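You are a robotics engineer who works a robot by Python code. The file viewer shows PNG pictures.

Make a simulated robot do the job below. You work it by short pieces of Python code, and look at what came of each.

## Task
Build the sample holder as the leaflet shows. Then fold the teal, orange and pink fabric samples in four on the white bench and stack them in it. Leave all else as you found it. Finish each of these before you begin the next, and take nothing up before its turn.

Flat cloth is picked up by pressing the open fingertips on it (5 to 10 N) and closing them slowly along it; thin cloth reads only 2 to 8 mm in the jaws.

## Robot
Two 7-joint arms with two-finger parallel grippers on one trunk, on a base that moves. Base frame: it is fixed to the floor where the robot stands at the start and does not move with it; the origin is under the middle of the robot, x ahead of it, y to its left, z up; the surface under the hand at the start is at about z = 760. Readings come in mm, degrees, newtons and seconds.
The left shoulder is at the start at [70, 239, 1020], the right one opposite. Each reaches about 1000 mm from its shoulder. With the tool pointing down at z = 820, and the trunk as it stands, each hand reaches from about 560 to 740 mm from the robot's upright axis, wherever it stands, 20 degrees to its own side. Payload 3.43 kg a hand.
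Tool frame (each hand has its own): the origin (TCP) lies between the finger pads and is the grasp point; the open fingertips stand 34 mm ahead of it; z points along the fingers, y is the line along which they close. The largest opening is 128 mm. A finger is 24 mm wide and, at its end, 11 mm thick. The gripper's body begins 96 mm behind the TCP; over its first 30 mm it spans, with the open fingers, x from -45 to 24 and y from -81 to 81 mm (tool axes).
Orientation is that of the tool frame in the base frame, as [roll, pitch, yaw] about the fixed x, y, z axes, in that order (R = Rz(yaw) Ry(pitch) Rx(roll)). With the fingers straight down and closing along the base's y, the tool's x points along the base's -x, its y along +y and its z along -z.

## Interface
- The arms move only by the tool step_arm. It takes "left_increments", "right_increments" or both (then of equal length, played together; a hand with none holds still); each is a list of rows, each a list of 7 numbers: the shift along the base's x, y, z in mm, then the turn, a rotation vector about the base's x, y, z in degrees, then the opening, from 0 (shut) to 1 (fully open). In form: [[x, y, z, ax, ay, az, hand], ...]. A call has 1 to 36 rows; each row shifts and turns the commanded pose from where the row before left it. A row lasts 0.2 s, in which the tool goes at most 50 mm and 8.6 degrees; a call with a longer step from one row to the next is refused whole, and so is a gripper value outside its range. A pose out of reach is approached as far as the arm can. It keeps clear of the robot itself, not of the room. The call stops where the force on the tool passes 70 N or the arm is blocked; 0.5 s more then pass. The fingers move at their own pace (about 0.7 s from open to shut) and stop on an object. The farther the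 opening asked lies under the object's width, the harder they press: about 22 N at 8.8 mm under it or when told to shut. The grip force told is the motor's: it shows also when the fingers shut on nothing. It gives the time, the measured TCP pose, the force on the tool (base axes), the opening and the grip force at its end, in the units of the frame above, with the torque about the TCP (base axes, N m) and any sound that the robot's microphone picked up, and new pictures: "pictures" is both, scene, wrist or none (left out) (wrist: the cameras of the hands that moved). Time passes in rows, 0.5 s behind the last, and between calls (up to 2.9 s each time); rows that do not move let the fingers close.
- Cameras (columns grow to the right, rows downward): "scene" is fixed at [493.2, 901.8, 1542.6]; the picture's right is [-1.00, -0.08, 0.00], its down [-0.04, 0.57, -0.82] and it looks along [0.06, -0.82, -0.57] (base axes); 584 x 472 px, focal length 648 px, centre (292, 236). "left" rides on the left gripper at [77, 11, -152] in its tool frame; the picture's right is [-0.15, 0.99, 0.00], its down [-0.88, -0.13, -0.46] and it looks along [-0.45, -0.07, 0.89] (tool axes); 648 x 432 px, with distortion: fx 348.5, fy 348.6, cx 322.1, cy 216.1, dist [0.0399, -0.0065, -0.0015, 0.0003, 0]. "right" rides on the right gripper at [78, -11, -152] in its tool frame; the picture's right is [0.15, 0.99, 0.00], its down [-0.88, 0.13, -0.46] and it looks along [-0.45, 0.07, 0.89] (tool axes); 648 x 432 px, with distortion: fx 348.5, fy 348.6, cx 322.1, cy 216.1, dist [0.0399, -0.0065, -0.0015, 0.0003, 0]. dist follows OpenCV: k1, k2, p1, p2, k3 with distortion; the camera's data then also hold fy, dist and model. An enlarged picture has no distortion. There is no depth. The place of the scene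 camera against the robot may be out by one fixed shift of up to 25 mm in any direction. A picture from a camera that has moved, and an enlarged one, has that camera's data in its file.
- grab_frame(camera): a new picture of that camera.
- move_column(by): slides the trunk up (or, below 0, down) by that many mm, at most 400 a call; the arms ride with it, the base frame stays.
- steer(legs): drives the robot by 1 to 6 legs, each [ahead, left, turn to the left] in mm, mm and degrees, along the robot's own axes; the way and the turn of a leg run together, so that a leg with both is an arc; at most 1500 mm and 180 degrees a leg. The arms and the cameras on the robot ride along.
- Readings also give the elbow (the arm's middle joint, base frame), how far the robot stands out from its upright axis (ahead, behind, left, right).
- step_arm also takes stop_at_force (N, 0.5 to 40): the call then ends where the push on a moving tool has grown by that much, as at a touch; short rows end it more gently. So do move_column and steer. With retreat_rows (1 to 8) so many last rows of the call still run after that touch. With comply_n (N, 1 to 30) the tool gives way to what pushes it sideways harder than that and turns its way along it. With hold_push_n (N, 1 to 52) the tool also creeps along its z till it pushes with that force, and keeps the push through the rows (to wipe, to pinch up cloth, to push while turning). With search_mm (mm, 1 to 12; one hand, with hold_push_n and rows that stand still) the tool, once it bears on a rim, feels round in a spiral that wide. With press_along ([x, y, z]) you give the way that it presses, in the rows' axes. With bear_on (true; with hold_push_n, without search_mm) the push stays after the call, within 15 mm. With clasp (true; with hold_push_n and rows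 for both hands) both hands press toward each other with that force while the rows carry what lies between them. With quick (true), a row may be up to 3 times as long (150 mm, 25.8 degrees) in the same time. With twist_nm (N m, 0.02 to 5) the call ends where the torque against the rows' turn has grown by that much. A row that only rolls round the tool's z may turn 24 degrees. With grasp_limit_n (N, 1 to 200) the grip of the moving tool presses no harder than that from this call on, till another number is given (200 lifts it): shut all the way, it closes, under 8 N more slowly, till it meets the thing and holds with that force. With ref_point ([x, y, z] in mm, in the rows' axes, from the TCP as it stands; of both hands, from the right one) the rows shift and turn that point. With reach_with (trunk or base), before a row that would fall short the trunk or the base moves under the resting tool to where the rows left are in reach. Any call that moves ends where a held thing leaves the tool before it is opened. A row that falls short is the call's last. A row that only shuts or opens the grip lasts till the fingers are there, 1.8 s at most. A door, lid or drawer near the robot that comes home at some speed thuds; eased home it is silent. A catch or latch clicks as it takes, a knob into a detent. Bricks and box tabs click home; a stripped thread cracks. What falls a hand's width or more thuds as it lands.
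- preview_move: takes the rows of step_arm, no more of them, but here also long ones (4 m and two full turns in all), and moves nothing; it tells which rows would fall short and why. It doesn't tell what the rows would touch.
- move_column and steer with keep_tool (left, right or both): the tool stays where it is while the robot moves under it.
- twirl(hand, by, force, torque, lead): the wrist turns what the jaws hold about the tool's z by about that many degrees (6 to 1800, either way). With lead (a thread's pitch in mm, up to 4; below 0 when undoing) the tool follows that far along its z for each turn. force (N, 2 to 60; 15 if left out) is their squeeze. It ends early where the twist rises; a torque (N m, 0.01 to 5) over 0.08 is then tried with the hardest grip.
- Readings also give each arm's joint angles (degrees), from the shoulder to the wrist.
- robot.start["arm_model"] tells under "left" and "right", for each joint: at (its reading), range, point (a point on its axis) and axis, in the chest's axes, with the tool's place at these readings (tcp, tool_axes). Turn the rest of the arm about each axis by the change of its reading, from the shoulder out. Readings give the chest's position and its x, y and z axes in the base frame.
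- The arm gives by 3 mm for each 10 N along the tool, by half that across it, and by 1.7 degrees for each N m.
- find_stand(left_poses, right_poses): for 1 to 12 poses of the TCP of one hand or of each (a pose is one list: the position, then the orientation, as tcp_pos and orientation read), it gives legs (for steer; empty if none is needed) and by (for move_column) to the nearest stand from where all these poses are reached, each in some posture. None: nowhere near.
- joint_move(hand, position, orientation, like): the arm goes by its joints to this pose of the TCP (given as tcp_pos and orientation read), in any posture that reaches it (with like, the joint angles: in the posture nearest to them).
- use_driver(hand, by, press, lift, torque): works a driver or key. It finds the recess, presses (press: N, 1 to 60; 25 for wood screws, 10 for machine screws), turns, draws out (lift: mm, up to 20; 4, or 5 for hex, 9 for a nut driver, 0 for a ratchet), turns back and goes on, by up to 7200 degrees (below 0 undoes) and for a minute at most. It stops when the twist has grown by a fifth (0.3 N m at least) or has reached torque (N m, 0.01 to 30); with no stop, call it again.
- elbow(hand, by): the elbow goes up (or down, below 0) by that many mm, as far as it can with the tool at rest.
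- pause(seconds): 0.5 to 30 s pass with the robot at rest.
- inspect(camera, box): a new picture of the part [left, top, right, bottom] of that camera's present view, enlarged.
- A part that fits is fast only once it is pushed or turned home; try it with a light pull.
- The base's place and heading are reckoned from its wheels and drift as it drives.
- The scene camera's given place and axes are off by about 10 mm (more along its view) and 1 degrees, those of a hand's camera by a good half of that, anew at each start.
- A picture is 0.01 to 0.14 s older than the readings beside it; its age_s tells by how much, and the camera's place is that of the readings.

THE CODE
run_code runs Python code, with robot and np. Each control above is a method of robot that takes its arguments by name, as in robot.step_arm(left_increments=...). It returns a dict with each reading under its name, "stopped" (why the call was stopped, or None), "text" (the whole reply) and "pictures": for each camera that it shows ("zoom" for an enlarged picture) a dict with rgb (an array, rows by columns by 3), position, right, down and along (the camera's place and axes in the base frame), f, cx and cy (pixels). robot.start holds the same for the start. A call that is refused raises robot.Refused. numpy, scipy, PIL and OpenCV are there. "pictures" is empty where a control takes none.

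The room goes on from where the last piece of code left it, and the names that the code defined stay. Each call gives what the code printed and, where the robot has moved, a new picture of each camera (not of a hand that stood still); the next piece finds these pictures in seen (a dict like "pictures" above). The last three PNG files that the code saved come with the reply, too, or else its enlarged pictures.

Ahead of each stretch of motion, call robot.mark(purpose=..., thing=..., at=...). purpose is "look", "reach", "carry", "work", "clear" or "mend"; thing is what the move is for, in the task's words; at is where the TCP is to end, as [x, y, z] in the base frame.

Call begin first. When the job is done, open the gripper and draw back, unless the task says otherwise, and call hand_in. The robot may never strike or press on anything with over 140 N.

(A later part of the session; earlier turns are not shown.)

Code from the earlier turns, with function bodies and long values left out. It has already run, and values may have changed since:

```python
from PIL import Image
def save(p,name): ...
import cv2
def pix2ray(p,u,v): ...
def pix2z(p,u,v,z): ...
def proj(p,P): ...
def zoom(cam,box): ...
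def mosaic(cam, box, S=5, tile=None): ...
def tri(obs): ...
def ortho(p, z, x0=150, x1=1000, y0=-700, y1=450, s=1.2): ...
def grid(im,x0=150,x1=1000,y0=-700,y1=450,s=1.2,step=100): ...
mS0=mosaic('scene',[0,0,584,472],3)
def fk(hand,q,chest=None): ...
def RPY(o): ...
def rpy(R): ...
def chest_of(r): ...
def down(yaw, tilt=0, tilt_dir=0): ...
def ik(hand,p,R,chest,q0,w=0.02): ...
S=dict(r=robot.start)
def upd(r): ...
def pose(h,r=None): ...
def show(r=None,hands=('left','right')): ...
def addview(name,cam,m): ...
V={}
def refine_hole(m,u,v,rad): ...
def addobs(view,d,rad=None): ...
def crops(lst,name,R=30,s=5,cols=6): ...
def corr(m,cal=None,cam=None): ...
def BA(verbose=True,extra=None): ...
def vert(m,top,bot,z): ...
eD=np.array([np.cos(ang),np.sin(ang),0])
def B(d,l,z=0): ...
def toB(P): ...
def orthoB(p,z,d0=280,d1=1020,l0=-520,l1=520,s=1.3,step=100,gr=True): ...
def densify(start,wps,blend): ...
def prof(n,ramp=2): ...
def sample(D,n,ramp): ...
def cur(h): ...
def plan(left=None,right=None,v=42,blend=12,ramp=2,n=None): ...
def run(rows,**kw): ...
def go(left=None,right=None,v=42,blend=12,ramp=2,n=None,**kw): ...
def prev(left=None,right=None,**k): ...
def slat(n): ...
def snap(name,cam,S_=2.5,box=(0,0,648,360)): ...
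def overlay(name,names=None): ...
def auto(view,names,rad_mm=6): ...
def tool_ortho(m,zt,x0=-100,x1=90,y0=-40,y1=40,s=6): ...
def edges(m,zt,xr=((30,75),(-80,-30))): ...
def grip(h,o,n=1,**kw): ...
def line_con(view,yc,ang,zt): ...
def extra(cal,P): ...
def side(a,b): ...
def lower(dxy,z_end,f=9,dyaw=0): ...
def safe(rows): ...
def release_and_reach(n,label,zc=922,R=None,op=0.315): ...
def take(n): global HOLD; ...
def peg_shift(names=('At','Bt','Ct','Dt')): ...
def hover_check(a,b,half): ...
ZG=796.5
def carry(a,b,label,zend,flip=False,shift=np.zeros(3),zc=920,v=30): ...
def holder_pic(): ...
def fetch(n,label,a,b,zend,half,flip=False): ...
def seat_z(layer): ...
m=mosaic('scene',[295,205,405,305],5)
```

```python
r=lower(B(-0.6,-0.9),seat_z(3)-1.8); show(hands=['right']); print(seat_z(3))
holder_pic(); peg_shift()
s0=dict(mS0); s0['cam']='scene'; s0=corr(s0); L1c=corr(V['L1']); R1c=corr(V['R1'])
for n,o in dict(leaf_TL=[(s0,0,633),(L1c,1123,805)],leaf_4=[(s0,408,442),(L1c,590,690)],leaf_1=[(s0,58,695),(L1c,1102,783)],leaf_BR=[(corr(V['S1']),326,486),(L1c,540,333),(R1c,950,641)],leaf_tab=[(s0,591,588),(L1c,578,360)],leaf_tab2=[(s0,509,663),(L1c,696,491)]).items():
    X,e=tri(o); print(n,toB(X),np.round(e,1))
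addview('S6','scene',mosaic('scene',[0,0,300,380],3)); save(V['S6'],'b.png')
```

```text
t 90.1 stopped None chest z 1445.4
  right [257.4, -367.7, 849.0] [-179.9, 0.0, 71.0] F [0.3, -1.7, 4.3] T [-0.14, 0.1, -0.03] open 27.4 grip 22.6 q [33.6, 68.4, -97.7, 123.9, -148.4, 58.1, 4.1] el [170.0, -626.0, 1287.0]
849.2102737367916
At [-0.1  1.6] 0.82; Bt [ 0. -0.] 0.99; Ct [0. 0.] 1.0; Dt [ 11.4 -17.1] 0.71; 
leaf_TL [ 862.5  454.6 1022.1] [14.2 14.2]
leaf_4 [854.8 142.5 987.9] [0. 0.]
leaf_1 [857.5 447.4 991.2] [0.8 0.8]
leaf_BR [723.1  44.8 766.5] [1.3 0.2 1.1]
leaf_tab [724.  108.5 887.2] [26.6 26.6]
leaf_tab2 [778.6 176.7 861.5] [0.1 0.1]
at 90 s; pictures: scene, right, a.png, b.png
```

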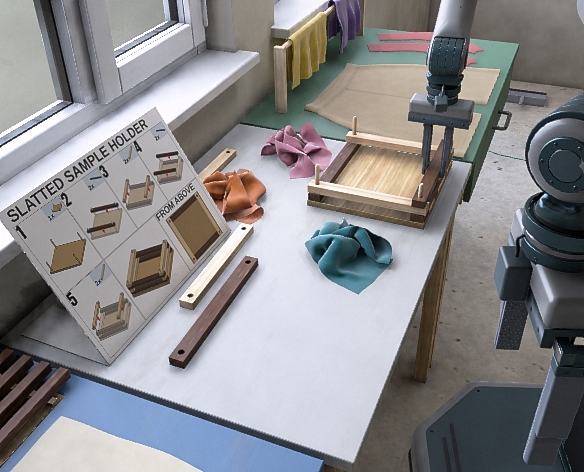

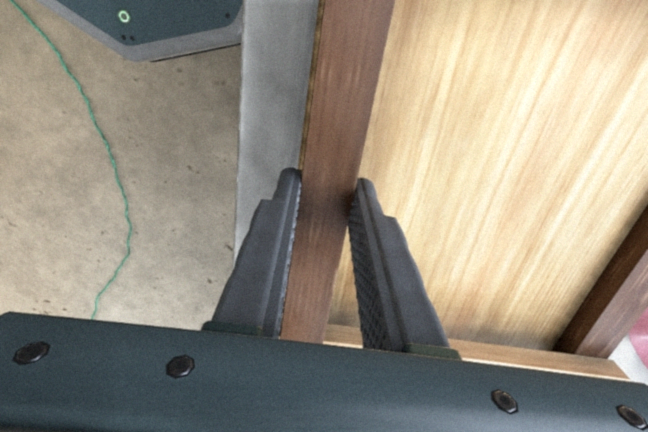

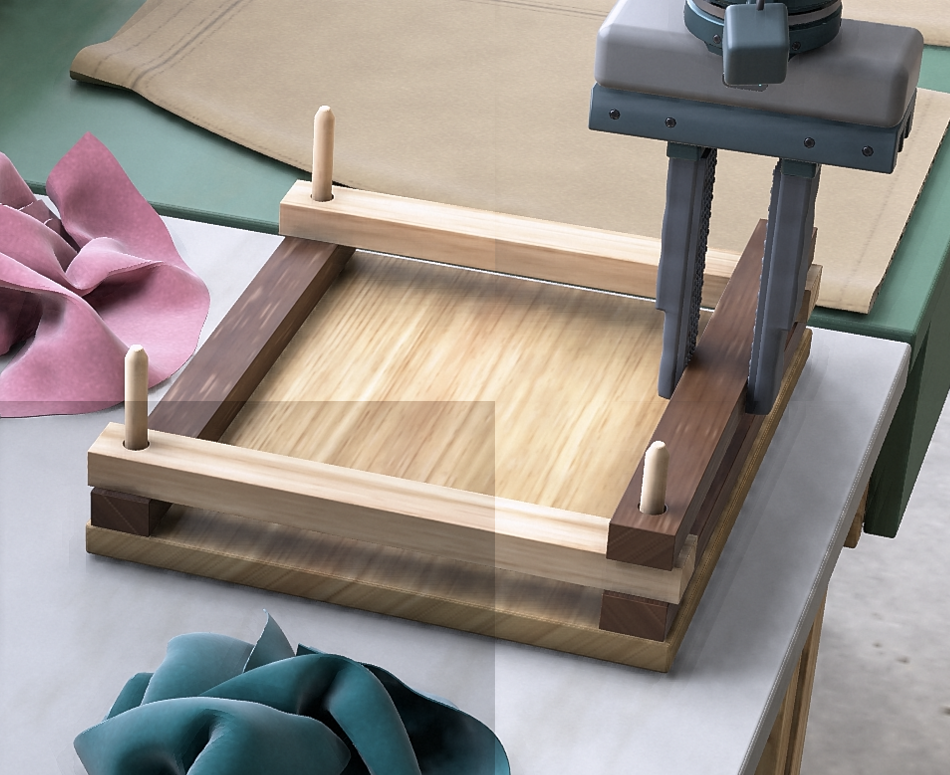

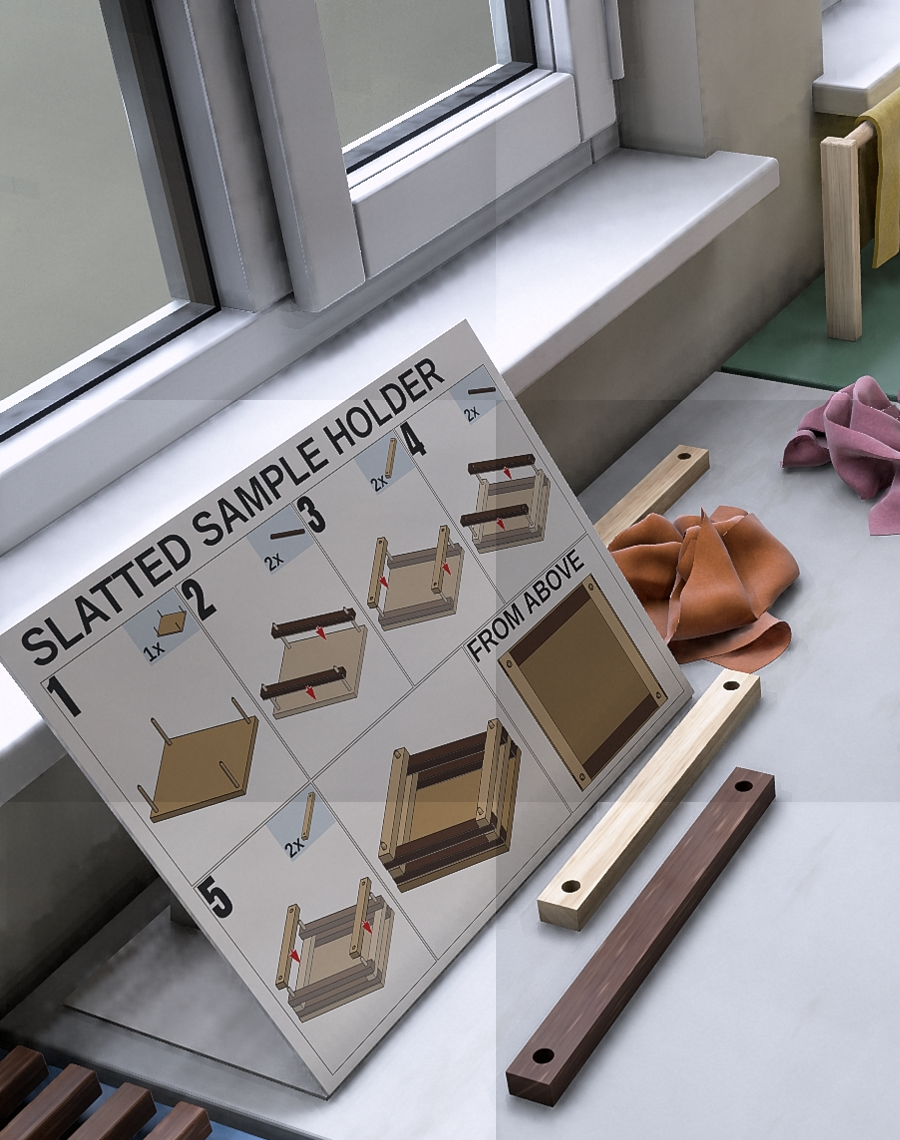

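```python
def line_dz(obs):
    A=[];b=[]
    for m,u,v in obs:
        o,d=pix2ray(m,u,v); o=toB(o); d=toB(d); n=np.array([d[2],-d[0]]); n/=np.linalg.norm(n); A.append(n); b.append(n@o[[0,2]])
    A=np.array(A);b=np.array(b); x=np.linalg.lstsq(A,b,rcond=None)[0]; return x,A@x-b
s6=corr(V['S6'])
print('sill top edge',line_dz([(s6,776,160),(s6,500,370),(L1c,22,630),(L1c,265,661),(R1c,335,752)]))
print('sill low edge',line_dz([(s6,779,186),(s6,512,396),(L1c,22,597),(L1c,300,640),(R1c,362,720),(R1c,680,842)]))
print('bench back edge',line_dz([(s6,720,372),(s6,580,497),(L1c,22,511),(L1c,360,572),(R1c,425,640),(R1c,905,836)]))
for (u,v) in [(500,370),(776,160)]:
    o,d=pix2ray(s6,u,v); o=toB(o); d=toB(d); print(o,d/d[0], 'slope dz/dd',d[2]/d[0])
Image.fromarray(np.hstack([cv2.resize(V['L1']['rgb'][400:900,0:500],None,fx=1.4,fy=1.4),cv2.resize(V['R1']['rgb'][450:950,250:750],None,fx=1.4,fy=1.4)])).save('a.png')
```

```text
sill top edge (array([910.4, 947.8]), array([-1.3, -1.9,  2. , -3.5,  4.7]))
sill low edge (array([905.5, 924.3]), array([ 0.6, -0.1,  1.5, -1.1, -0.8, -0.1]))
bench back edge (array([961.8, 748.3]), array([-0.9, -0.2, -0.8, -0.2,  0.7,  1.3]))
[ 147.2 1026.3 1549.2] [ 1.  -1.4 -0.8] slope dz/dd -0.7911270823694786
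[ 147.2 1026.3 1549.2] [ 1.  -2.  -0.8] slope dz/dd -0.7900882448672844
at 90 s; pictures: a.png
```

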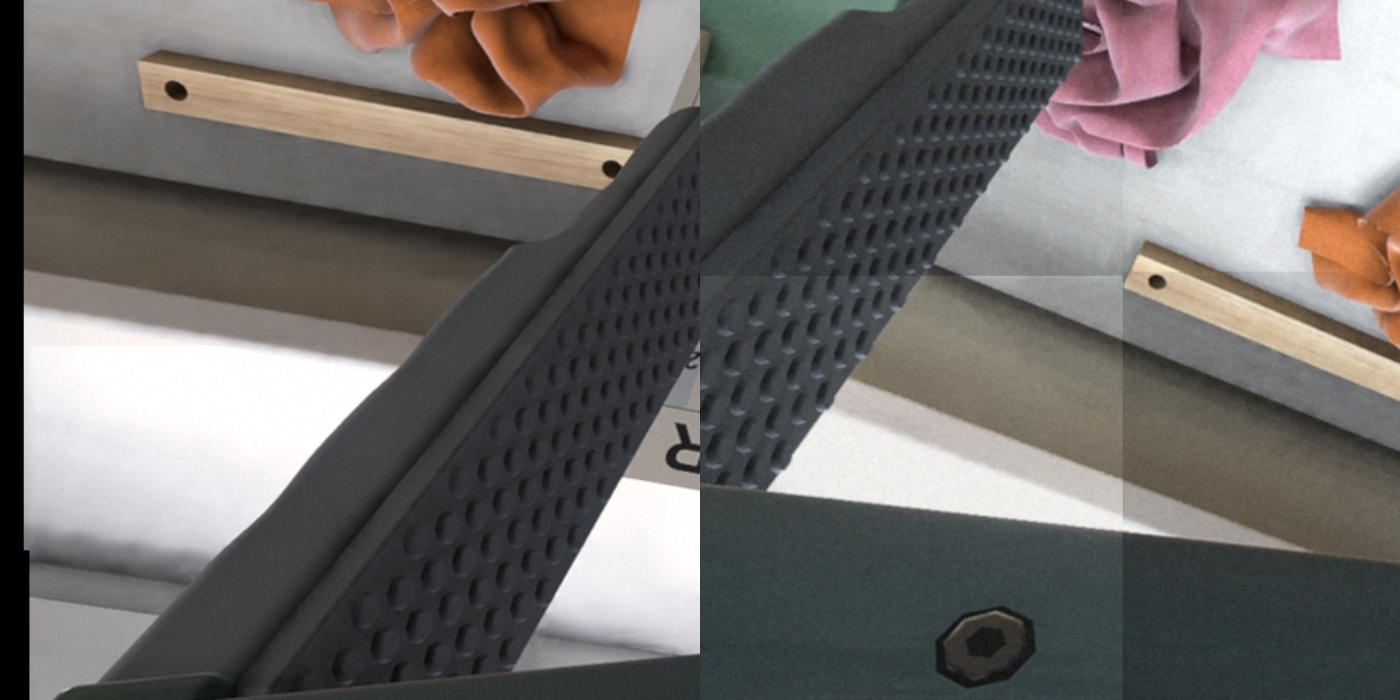

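```python
Sb=addview('Sb','scene',mosaic('scene',[395,40,485,185],7)); pb,Rb=pose('right')
c,yaw=slat('D4'); p,R0=pose('right'); DZ=215
rows=plan(right=[([p[0]+5,p[1],922],None,.315),([400,-240,960],None,None),([c[0],c[1],ZG+DZ+25],down(yaw),None)],v=44,blend=14); rows['right'][:,6]=.315
if safe(rows):
    robot.mark(purpose='clear',thing='third dark slat',at=[float(p[0]),float(p[1]),922]); grip('right',.315)
    robot.mark(purpose='reach',thing='fourth dark slat',at=[float(c[0]),float(c[1]),ZG]); run(rows); show()
    snap('R9','right'); Image.fromarray(overlay('R9')).save('a.png')
mc=corr(Sb); im=Sb['rgb'].copy()
for z in (-96,-126,-165):
    for x in (24,-24):
        for y in (-81,81):
            u,v=proj(mc,pb+Rb@np.array([x,y,z-2.8])); cv2.drawMarker(im,(int(u),int(v)),(255,0,0) if x>0 else (0,255,0),0,12,1)
Image.fromarray(im).save('b.png')
```

```text
t 95.7 stopped None chest z 1444.5
  left [298.3, 491.9, 1091.9] [180.0, -0.1, 179.8] F [0.4, 0.5, 0.6] T [-0.1, 0.06, 0.01] open 128.0 grip 0.1 q [68.6, 99.1, -95.0, 136.5, 72.6, -69.9, 40.2] el [36.0, 668.0, 1455.0]
  right [686.6, 45.9, 1034.9] [180.0, 0.2, 71.5] F [0.4, -0.3, -0.6] T [0.05, 0.09, -0.02] open 40.4 grip 0.0 q [70.5, 2.0, -81.9, 60.0, -110.6, 86.4, -14.2] el [476.0, -222.0, 1306.0]
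D1l 178.8 351.4; D1r 260.7 771.3; D2r 502.9 451.4; D3l 708.9 250.2; D3r 641.0 708.0; D4r 772.5 536.0; L1r 308.2 348.1; L2l 773.5 638.4; L3l 930.7 305.4; L3r 848.0 704.6; L4l 1126.2 823.8; D5r 637.6 819.6; D5l 697.7 434.9;
at 96 s; pictures: scene, right, a.png, b.png
```

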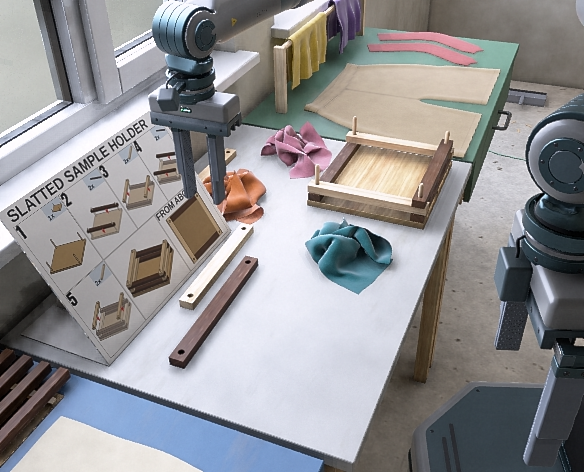

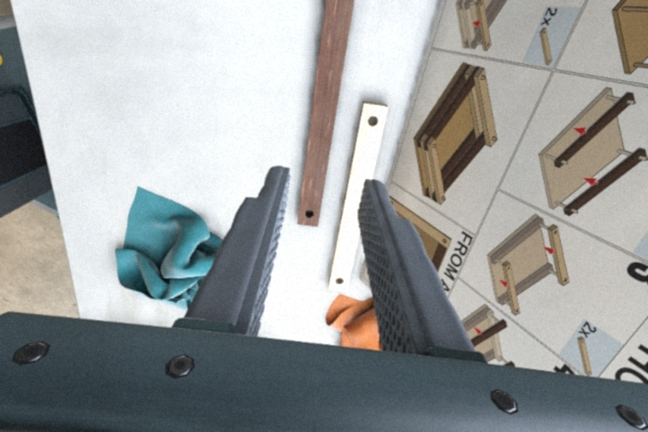

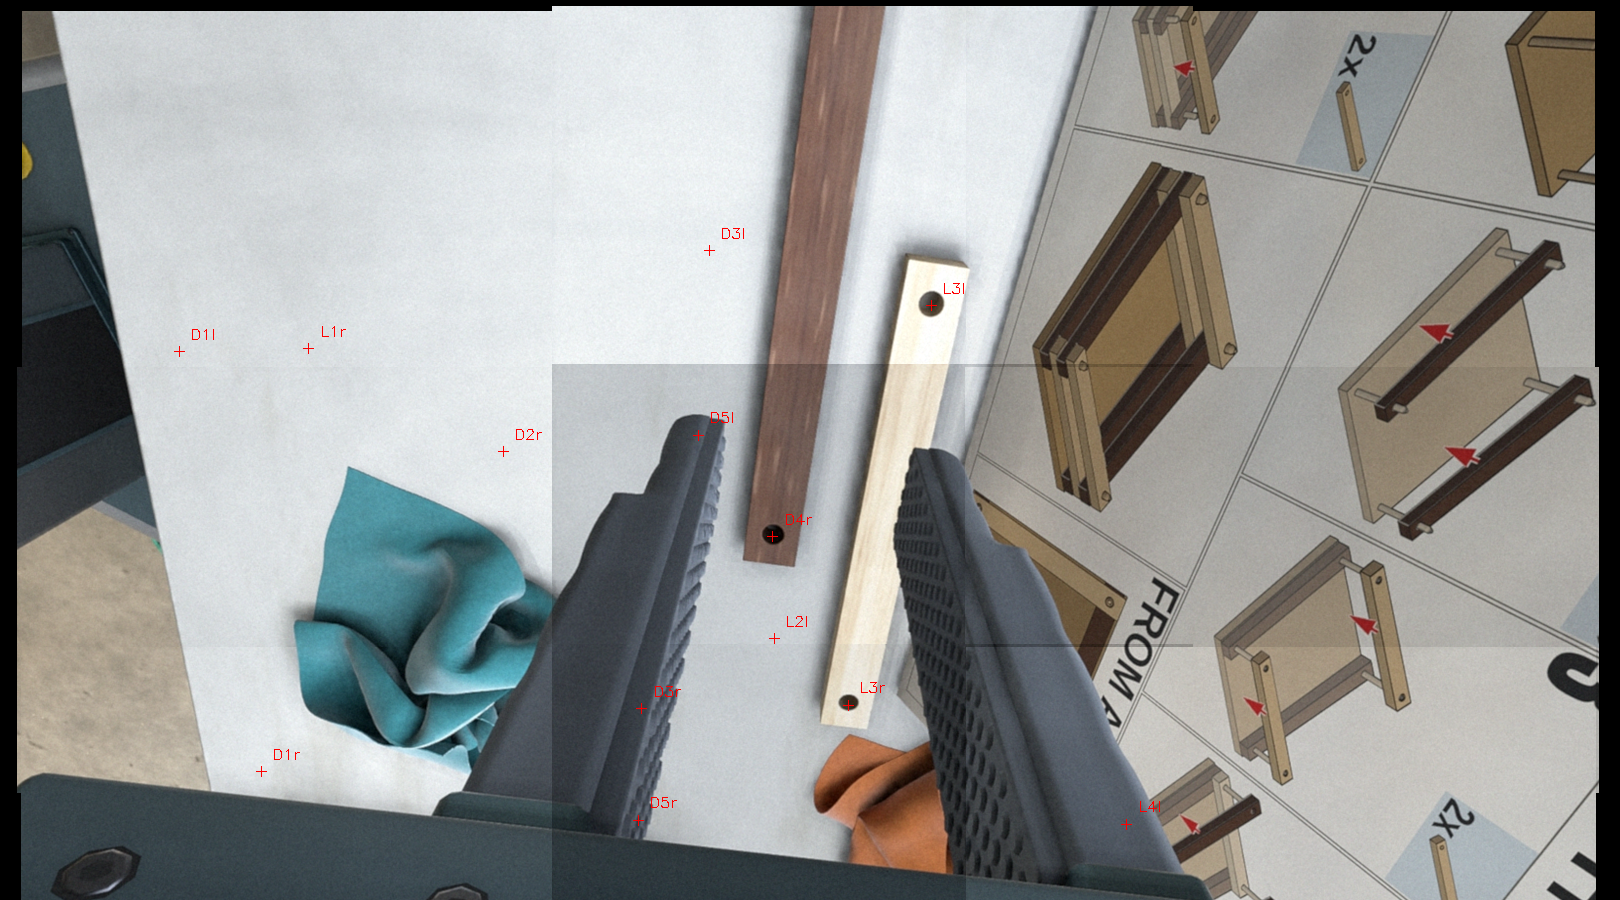

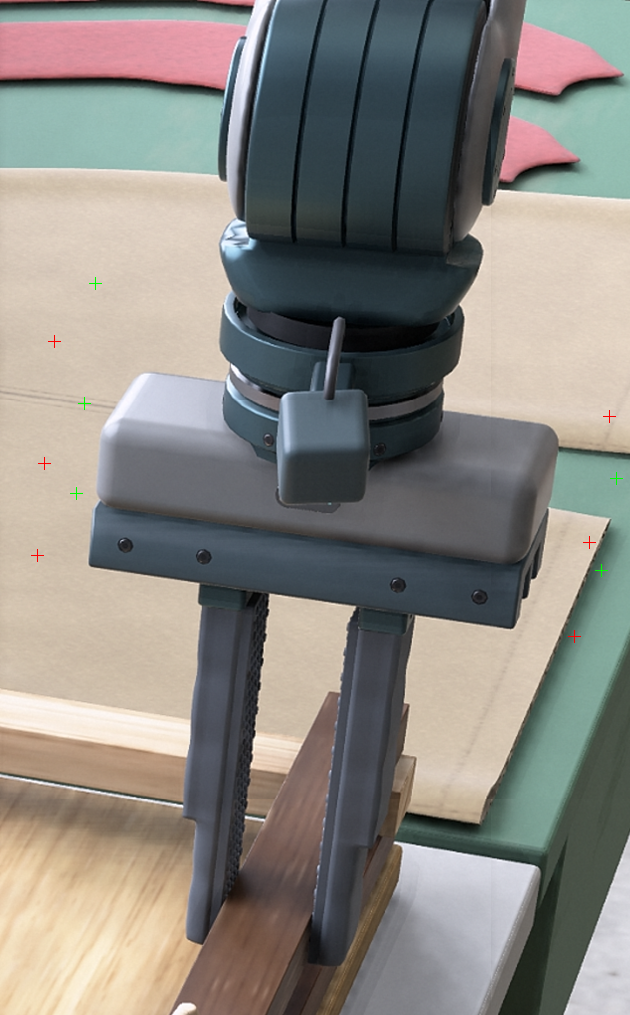

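```python
upd(robot.move_column(by=-DZ)); 
go(right=[([c[0],c[1],ZG],down(yaw),None)],v=15); show(hands=['right']); print(c,yaw)
take('D4')
if 25<S['r']['right_opening']<30:
    tp=carry('Ct','Bt','fourth dark slat onto the rear dowels',850)
    if tp is not None and not S['r']['stopped']: hover_check('Ct','Bt',129.8)
    snap('R10','right'); save(V['R10'],'b.png')
```

```text
t 99.6 stopped None chest z 1230.5
  right [685.9, 46.9, 796.1] [180.0, -0.1, 71.9] F [0.3, 0.1, 0.2] T [-0.01, 0.05, 0.01] open 40.4 grip 0.0 q [69.1, 1.3, -83.1, 57.7, -111.1, 83.7, -15.6] el [472.0, -217.0, 1081.0]
[685.9  46.4 779.9] 71.7420437163639
edges y [-13.6  13.8] centre 0.14 angles [0.2, 0.21]
HOLD [-0.3  0.  16.2] open 27.4
edges y [-13.7  13.7] centre 0.02 angles [0.28, 0.3]
t 106.7 stopped None chest z 1230.7
  right [474.9, -441.5, 903.3] [179.8, 0.3, 70.6] F [0.5, -0.1, -1.4] T [0.02, 0.1, 0.0] open 27.4 grip 22.3 q [62.9, 74.4, -72.7, 117.7, -100.8, 85.5, -27.9] el [204.0, -644.0, 1173.0]
target [ 475.3 -442.   903.7] 70.73754837365905
Bt kin [-0.2  0.6] seen [0.6 2.2] dia 11.6
Ct kin [-0.8 -0. ] seen [-0.9  1.4] dia 11.7
at 107 s; pictures: scene, right, left, a.png, b.png
```

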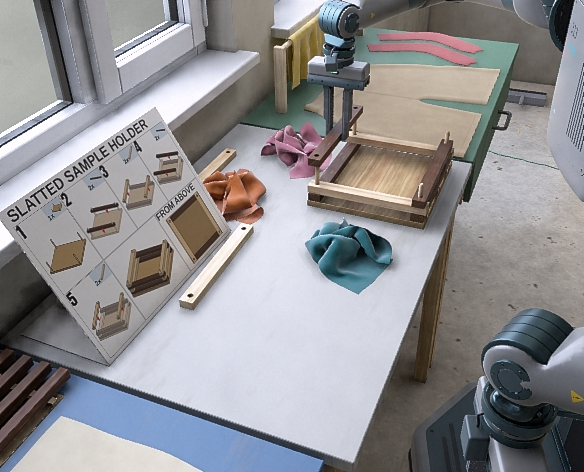

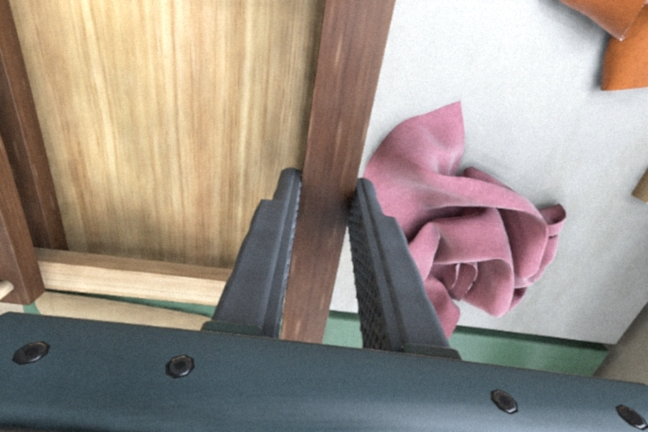

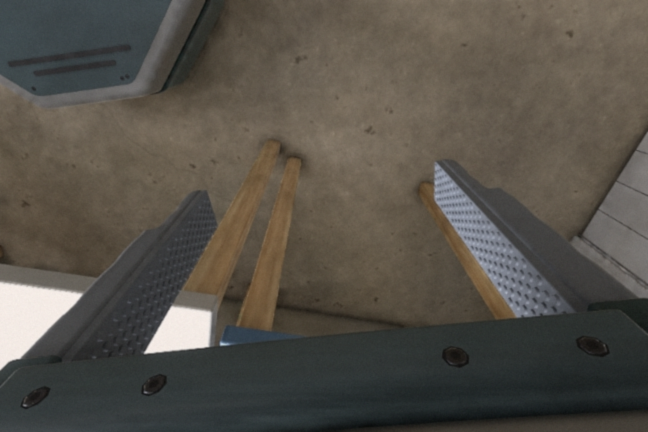

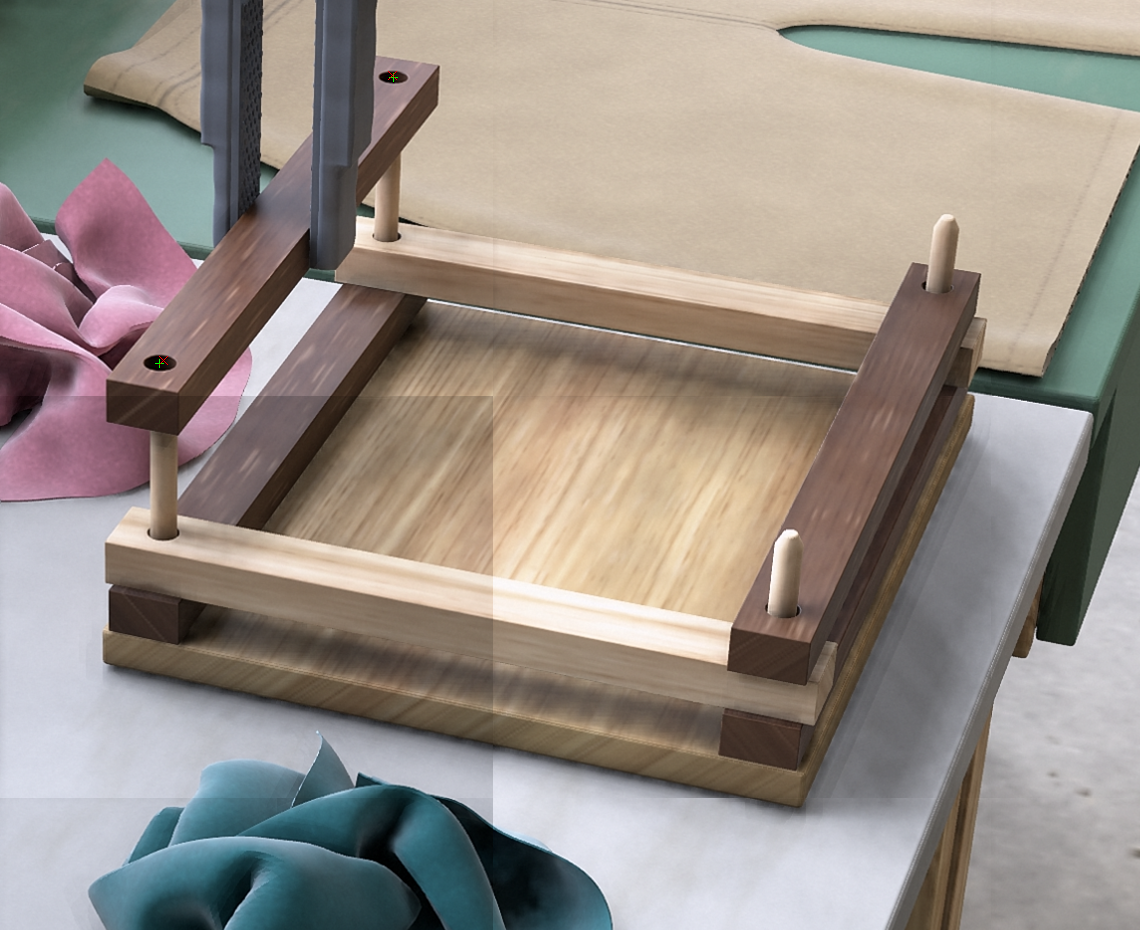

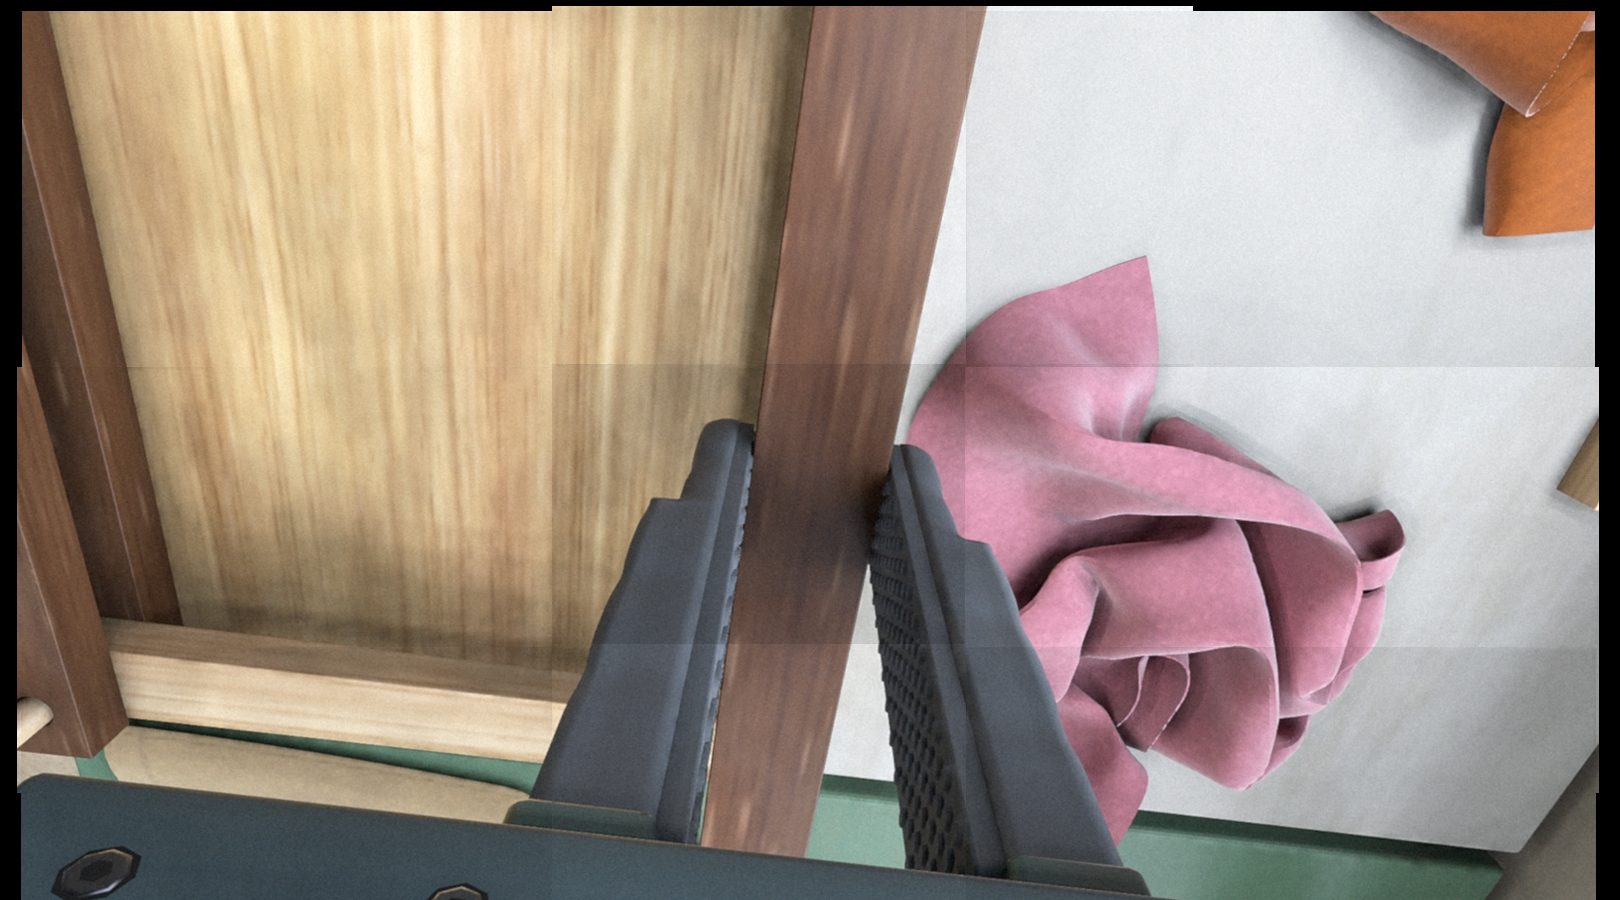

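```python
r=lower(B(0.1,-1.0),seat_z(3)-1.8,dyaw=0.25); show(hands=['right']); print(seat_z(3))
holder_pic(); peg_shift()
# leaflet foot near the light slat
m9=corr(V['R9'])
for u,v in [(1090,8),(1040,170),(985,380),(968,440)]: print('foot',toB(pix2z(m9,u,v,764)))
print(toB(slat('L3')[0]))
```

```text
t 109.5 stopped None chest z 1229.8
  right [474.9, -443.1, 850.1] [-179.9, -0.1, 71.1] F [-0.5, -0.7, 1.1] T [-0.07, -0.01, -0.03] open 27.4 grip 22.1 q [60.5, 73.2, -77.9, 114.8, -104.5, 78.7, -29.0] el [207.0, -640.0, 1160.0]
850.0180573948456
At [-0.1  1.9] 0.82; Bt [ 0. -0.] 0.98; Ct [0.1 0.1] 0.99; Dt [ 0.2 -0.3] 0.97; 
foot [726.6 397.7 764. ]
foot [724.1 335.  764. ]
foot [724.9 238.1 764. ]
foot [724.6 206.2 764. ]
[690.3 157.3 779.8]
at 109 s; pictures: scene, right, a.png
```

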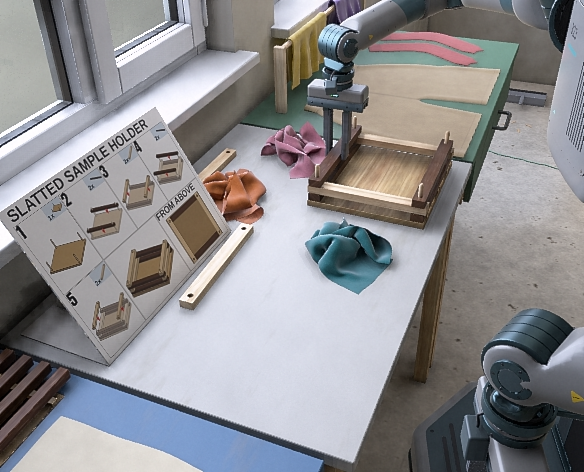

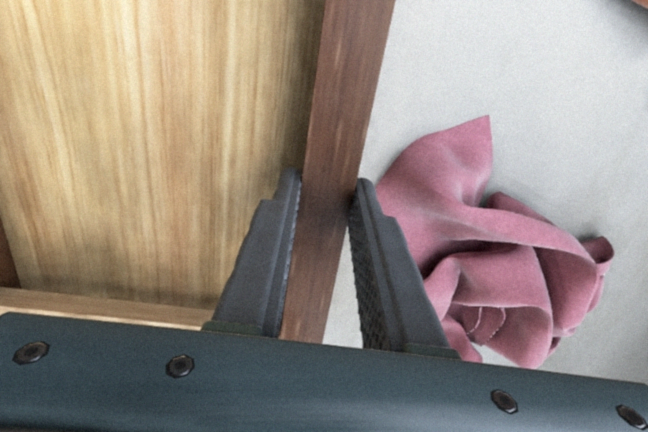

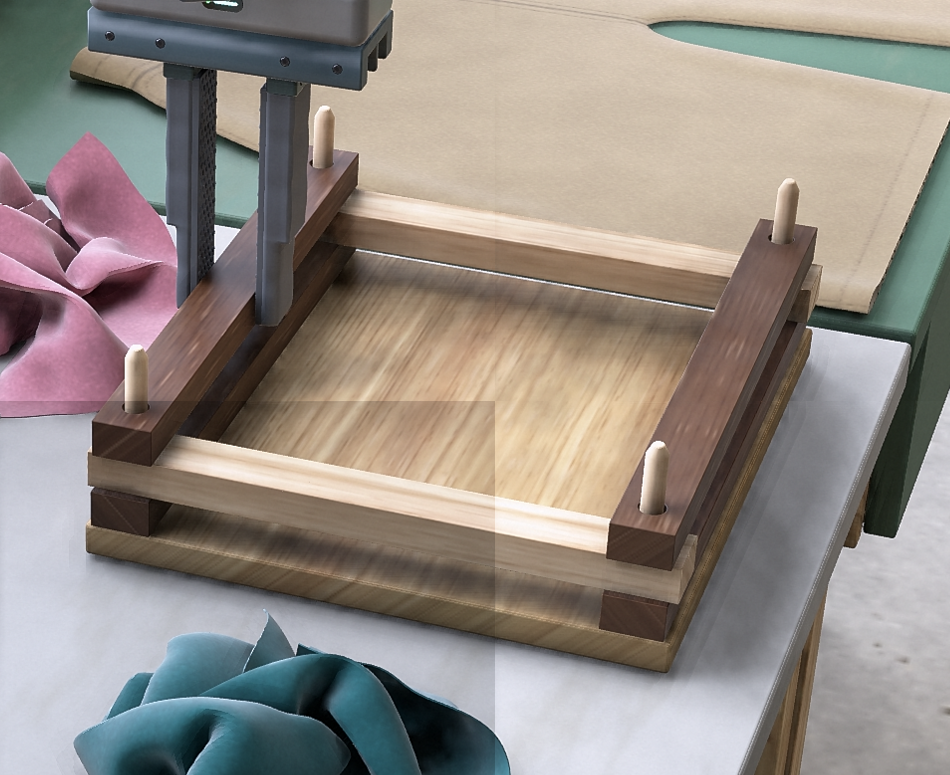

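```python
c,yaw=slat('L3'); g=c-eD*1.0; p,R0=pose('right'); op=0.285
rows=plan(right=[([p[0],p[1],922],None,op),([g[0],g[1],912],down(yaw),op),([g[0],g[1],822],None,op)],v=44,blend=16); rows['right'][:,6]=op
if safe(rows):
    robot.mark(purpose='clear',thing='fourth dark slat',at=[float(p[0]),float(p[1]),922]); grip('right',op)
    robot.mark(purpose='reach',thing='third light slat',at=[float(g[0]),float(g[1]),ZG]); run(rows); show(hands=['right'])
    v=snap('R11','right'); p,R=pose('right'); edges(v,p[2]-779.7); print(toB(p),toB(g)); save(v,'a.png')
```

```text
t 114.4 stopped None chest z 1230.1
  right [702.7, -82.0, 820.9] [179.8, 0.1, 71.8] F [0.1, 0.4, -0.2] T [-0.08, 0.04, -0.02] open 36.4 grip 0.1 q [69.9, 16.1, -80.5, 68.8, -109.6, 86.3, -20.0] el [467.0, -327.0, 1091.0]
edges y [-13.7  14. ] centre 0.14 angles [-0.16, -0.09]
[689.8 157.3 820.9] [689.3 157.3 779.8]
at 114 s; pictures: scene, right, a.png
```

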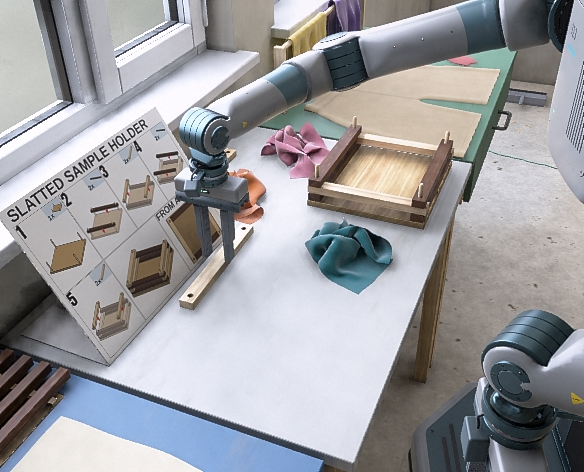

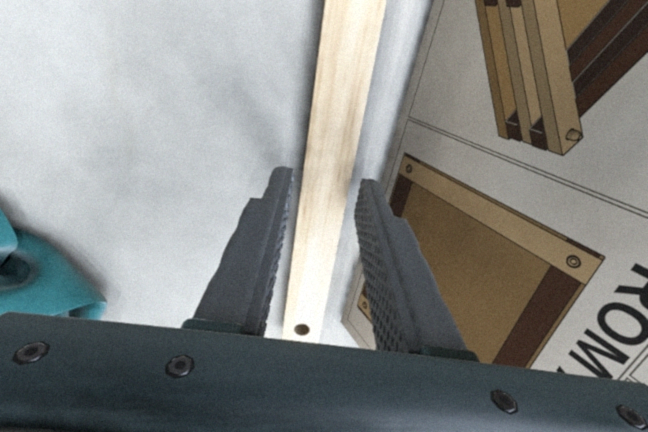

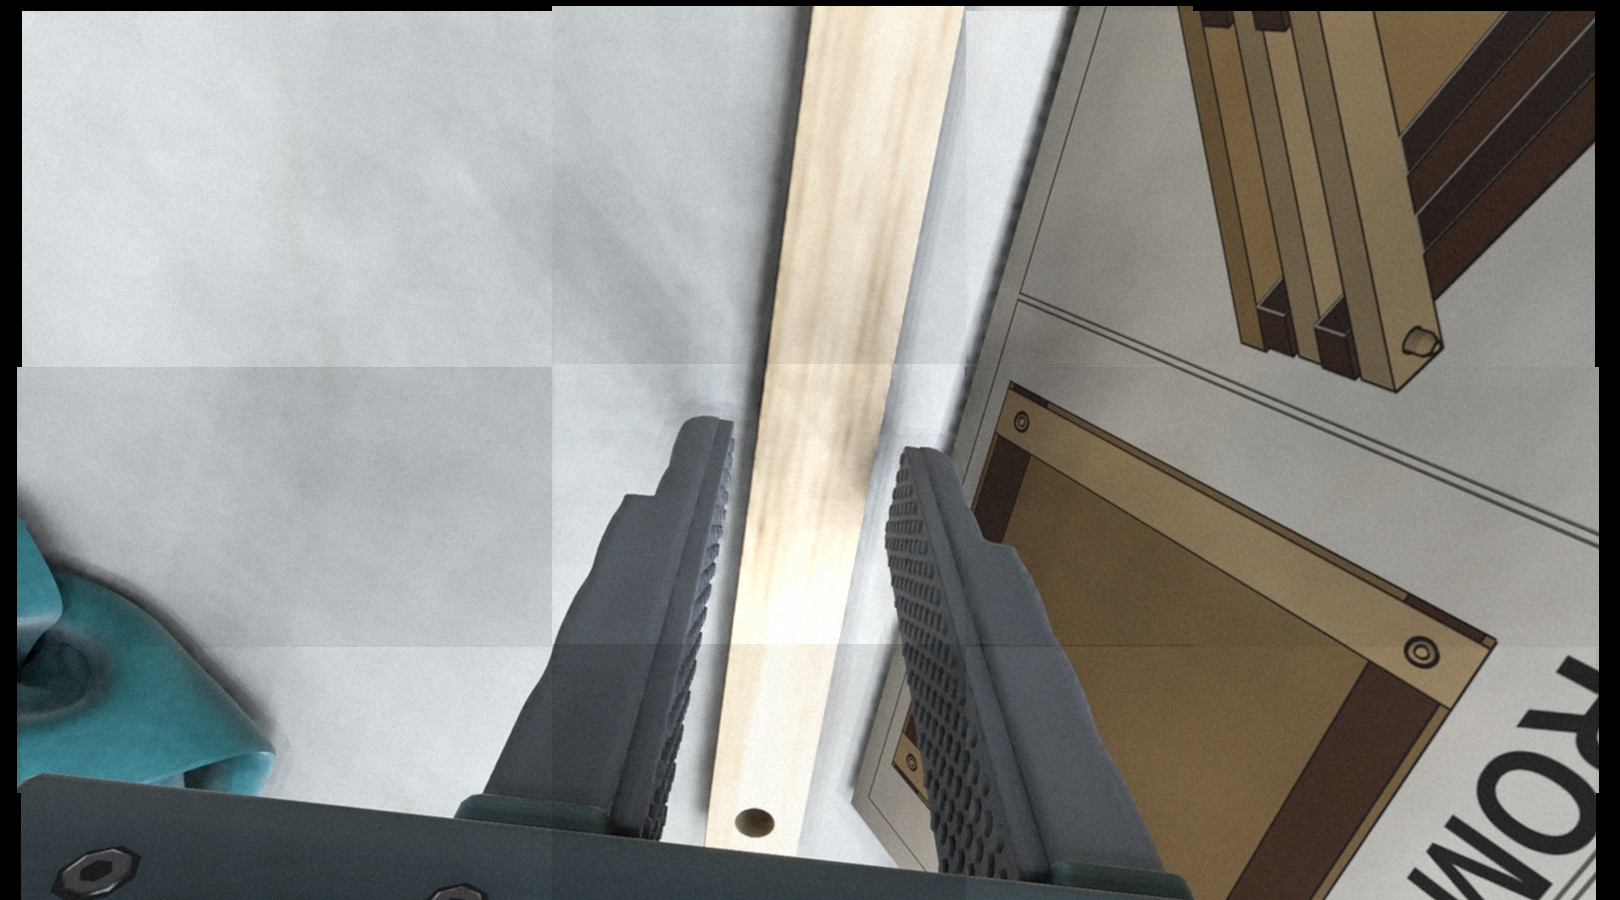

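```python
p,R=pose('right'); dz=p[2]-ZG
run({'right':np.array([[*( -eD[:2]*0.3),-dz*0.4,0,0,0,op],[0,0,-dz*0.4,0,0,0,op],[0,0,-dz*0.2,0,0,0,op]])},stop_at_force=5); show(hands=['right'])
if not S['r']['stopped']:
    take('L3')
    if 25<S['r']['right_opening']<30:
        tp=carry('Dt','Ct','third light slat onto the right dowels',868)
        if tp is not None and not S['r']['stopped']: hover_check('Dt','Ct',114.8)
```

```text
t 115.8 stopped None chest z 1230.1
  right [702.8, -81.6, 796.3] [179.8, 0.1, 71.8] F [-0.4, -0.4, 0.1] T [0.09, -0.08, 0.01] open 36.4 grip 0.0 q [68.4, 15.3, -81.3, 66.6, -110.5, 84.1, -21.0] el [464.0, -322.0, 1080.0]
edges y [-13.3  14.2] centre 0.45 angles [-0.18, -0.08]
HOLD [ 0.1  1.2 16.5] open 27.3
edges y [-13.7  13.9] centre 0.12 angles [-0.15, -0.08]
t 123.0 stopped None chest z 1230.1
  right [324.2, -528.6, 904.0] [179.8, 0.1, -19.2] F [-1.3, -1.1, -1.4] T [0.19, -0.24, 0.0] open 27.3 grip 21.7 q [50.8, 100.1, -73.2, 129.6, -99.5, 69.3, 51.4] el [41.0, -667.0, 1266.0]
target [ 324.2 -527.2  904. ] -19.041178057678476
Ct kin [ 0.8 -1.7] seen [ 2.  -1.4] dia 11.5
Dt kin [ 0.  -1.1] seen [1.  0.1] dia 11.9
at 123 s; pictures: scene, right, a.png
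```

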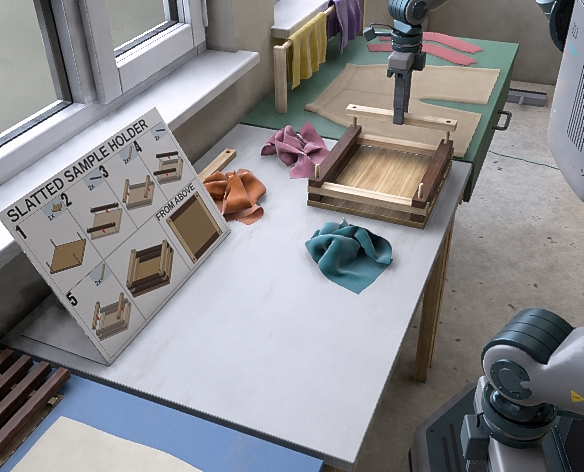

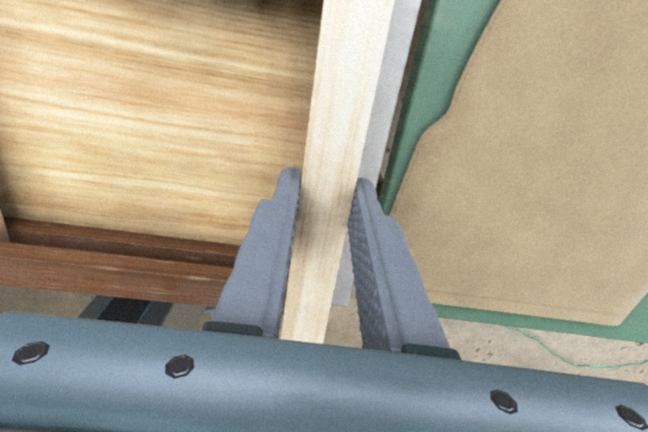

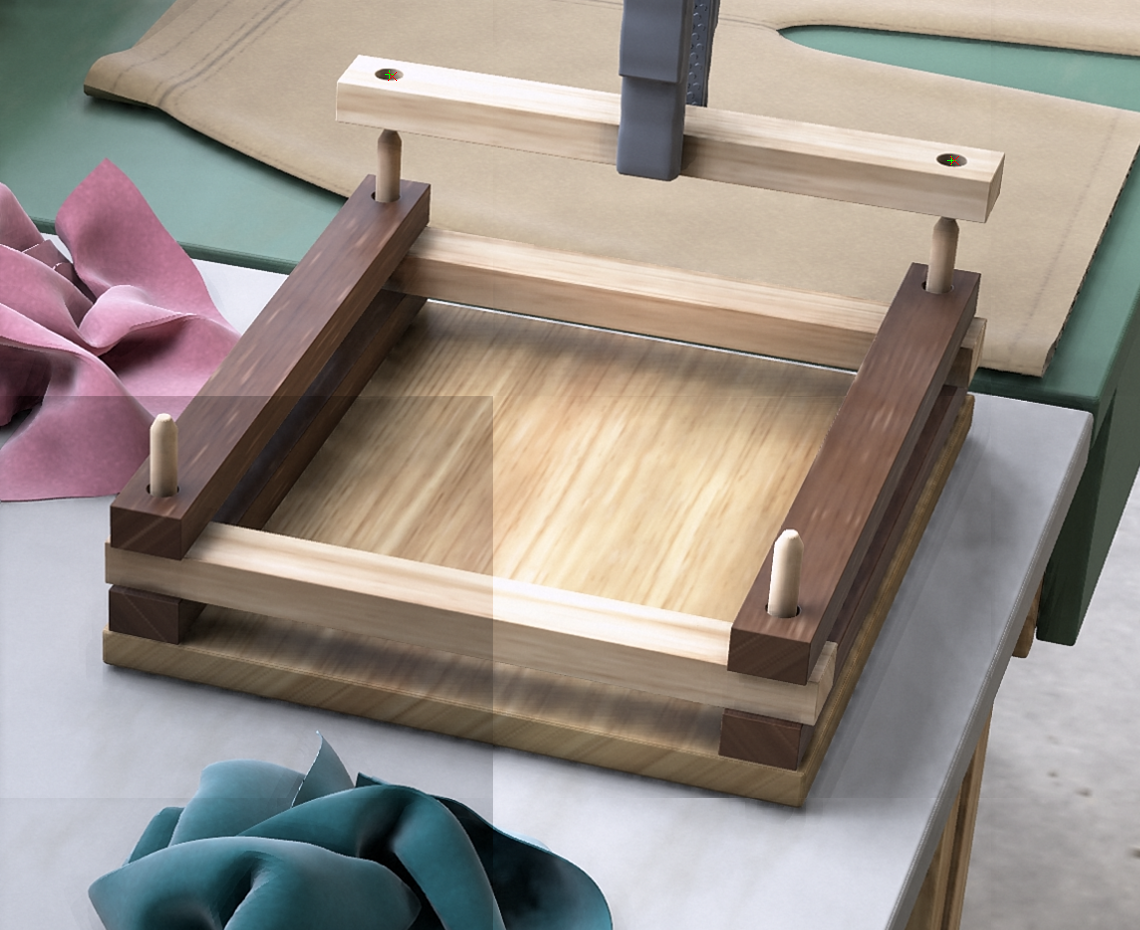

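```python
r=lower(B(-1.3,1.0),seat_z(4)-1.8,dyaw=0.15); show(hands=['right']); print(seat_z(4))
holder_pic()
for dw in (955,965):
    o,d=pix2ray(s6,708,152); o=toB(o); d=toB(d); X=o+d*(dw-o[0])/d[0]; print('sill ear on wall',X,'front',toB(pix2z(s6,776,158,X[2])))
ims=[orthoB(corr(V[n]),z,680,980,-330,60,2.0,50) for n,z in [('L1',765),('R1',765),('R7',765),('R2',765)]]
Image.fromarray(np.vstack([np.hstack(ims[:2]),np.hstack(ims[2:])])).save('b.png')
```

```text
t 125.2 stopped None chest z 1230.2
  right [323.4, -526.9, 868.0] [179.7, 0.1, -19.1] F [-0.7, -3.1, 3.5] T [0.08, 0.13, 0.01] open 27.3 grip 21.8 q [48.0, 97.8, -76.2, 128.1, -104.0, 65.2, 53.3] el [55.0, -668.0, 1254.0]
868.286855781117
sill ear on wall [ 955.  -459.7  962.6] front [ 891.8 -466.6  962.6]
sill ear on wall [ 965.  -478.1  955.3] front [ 901.  -485.1  955.3]
at 125 s; pictures: scene, right, a.png, b.png
```

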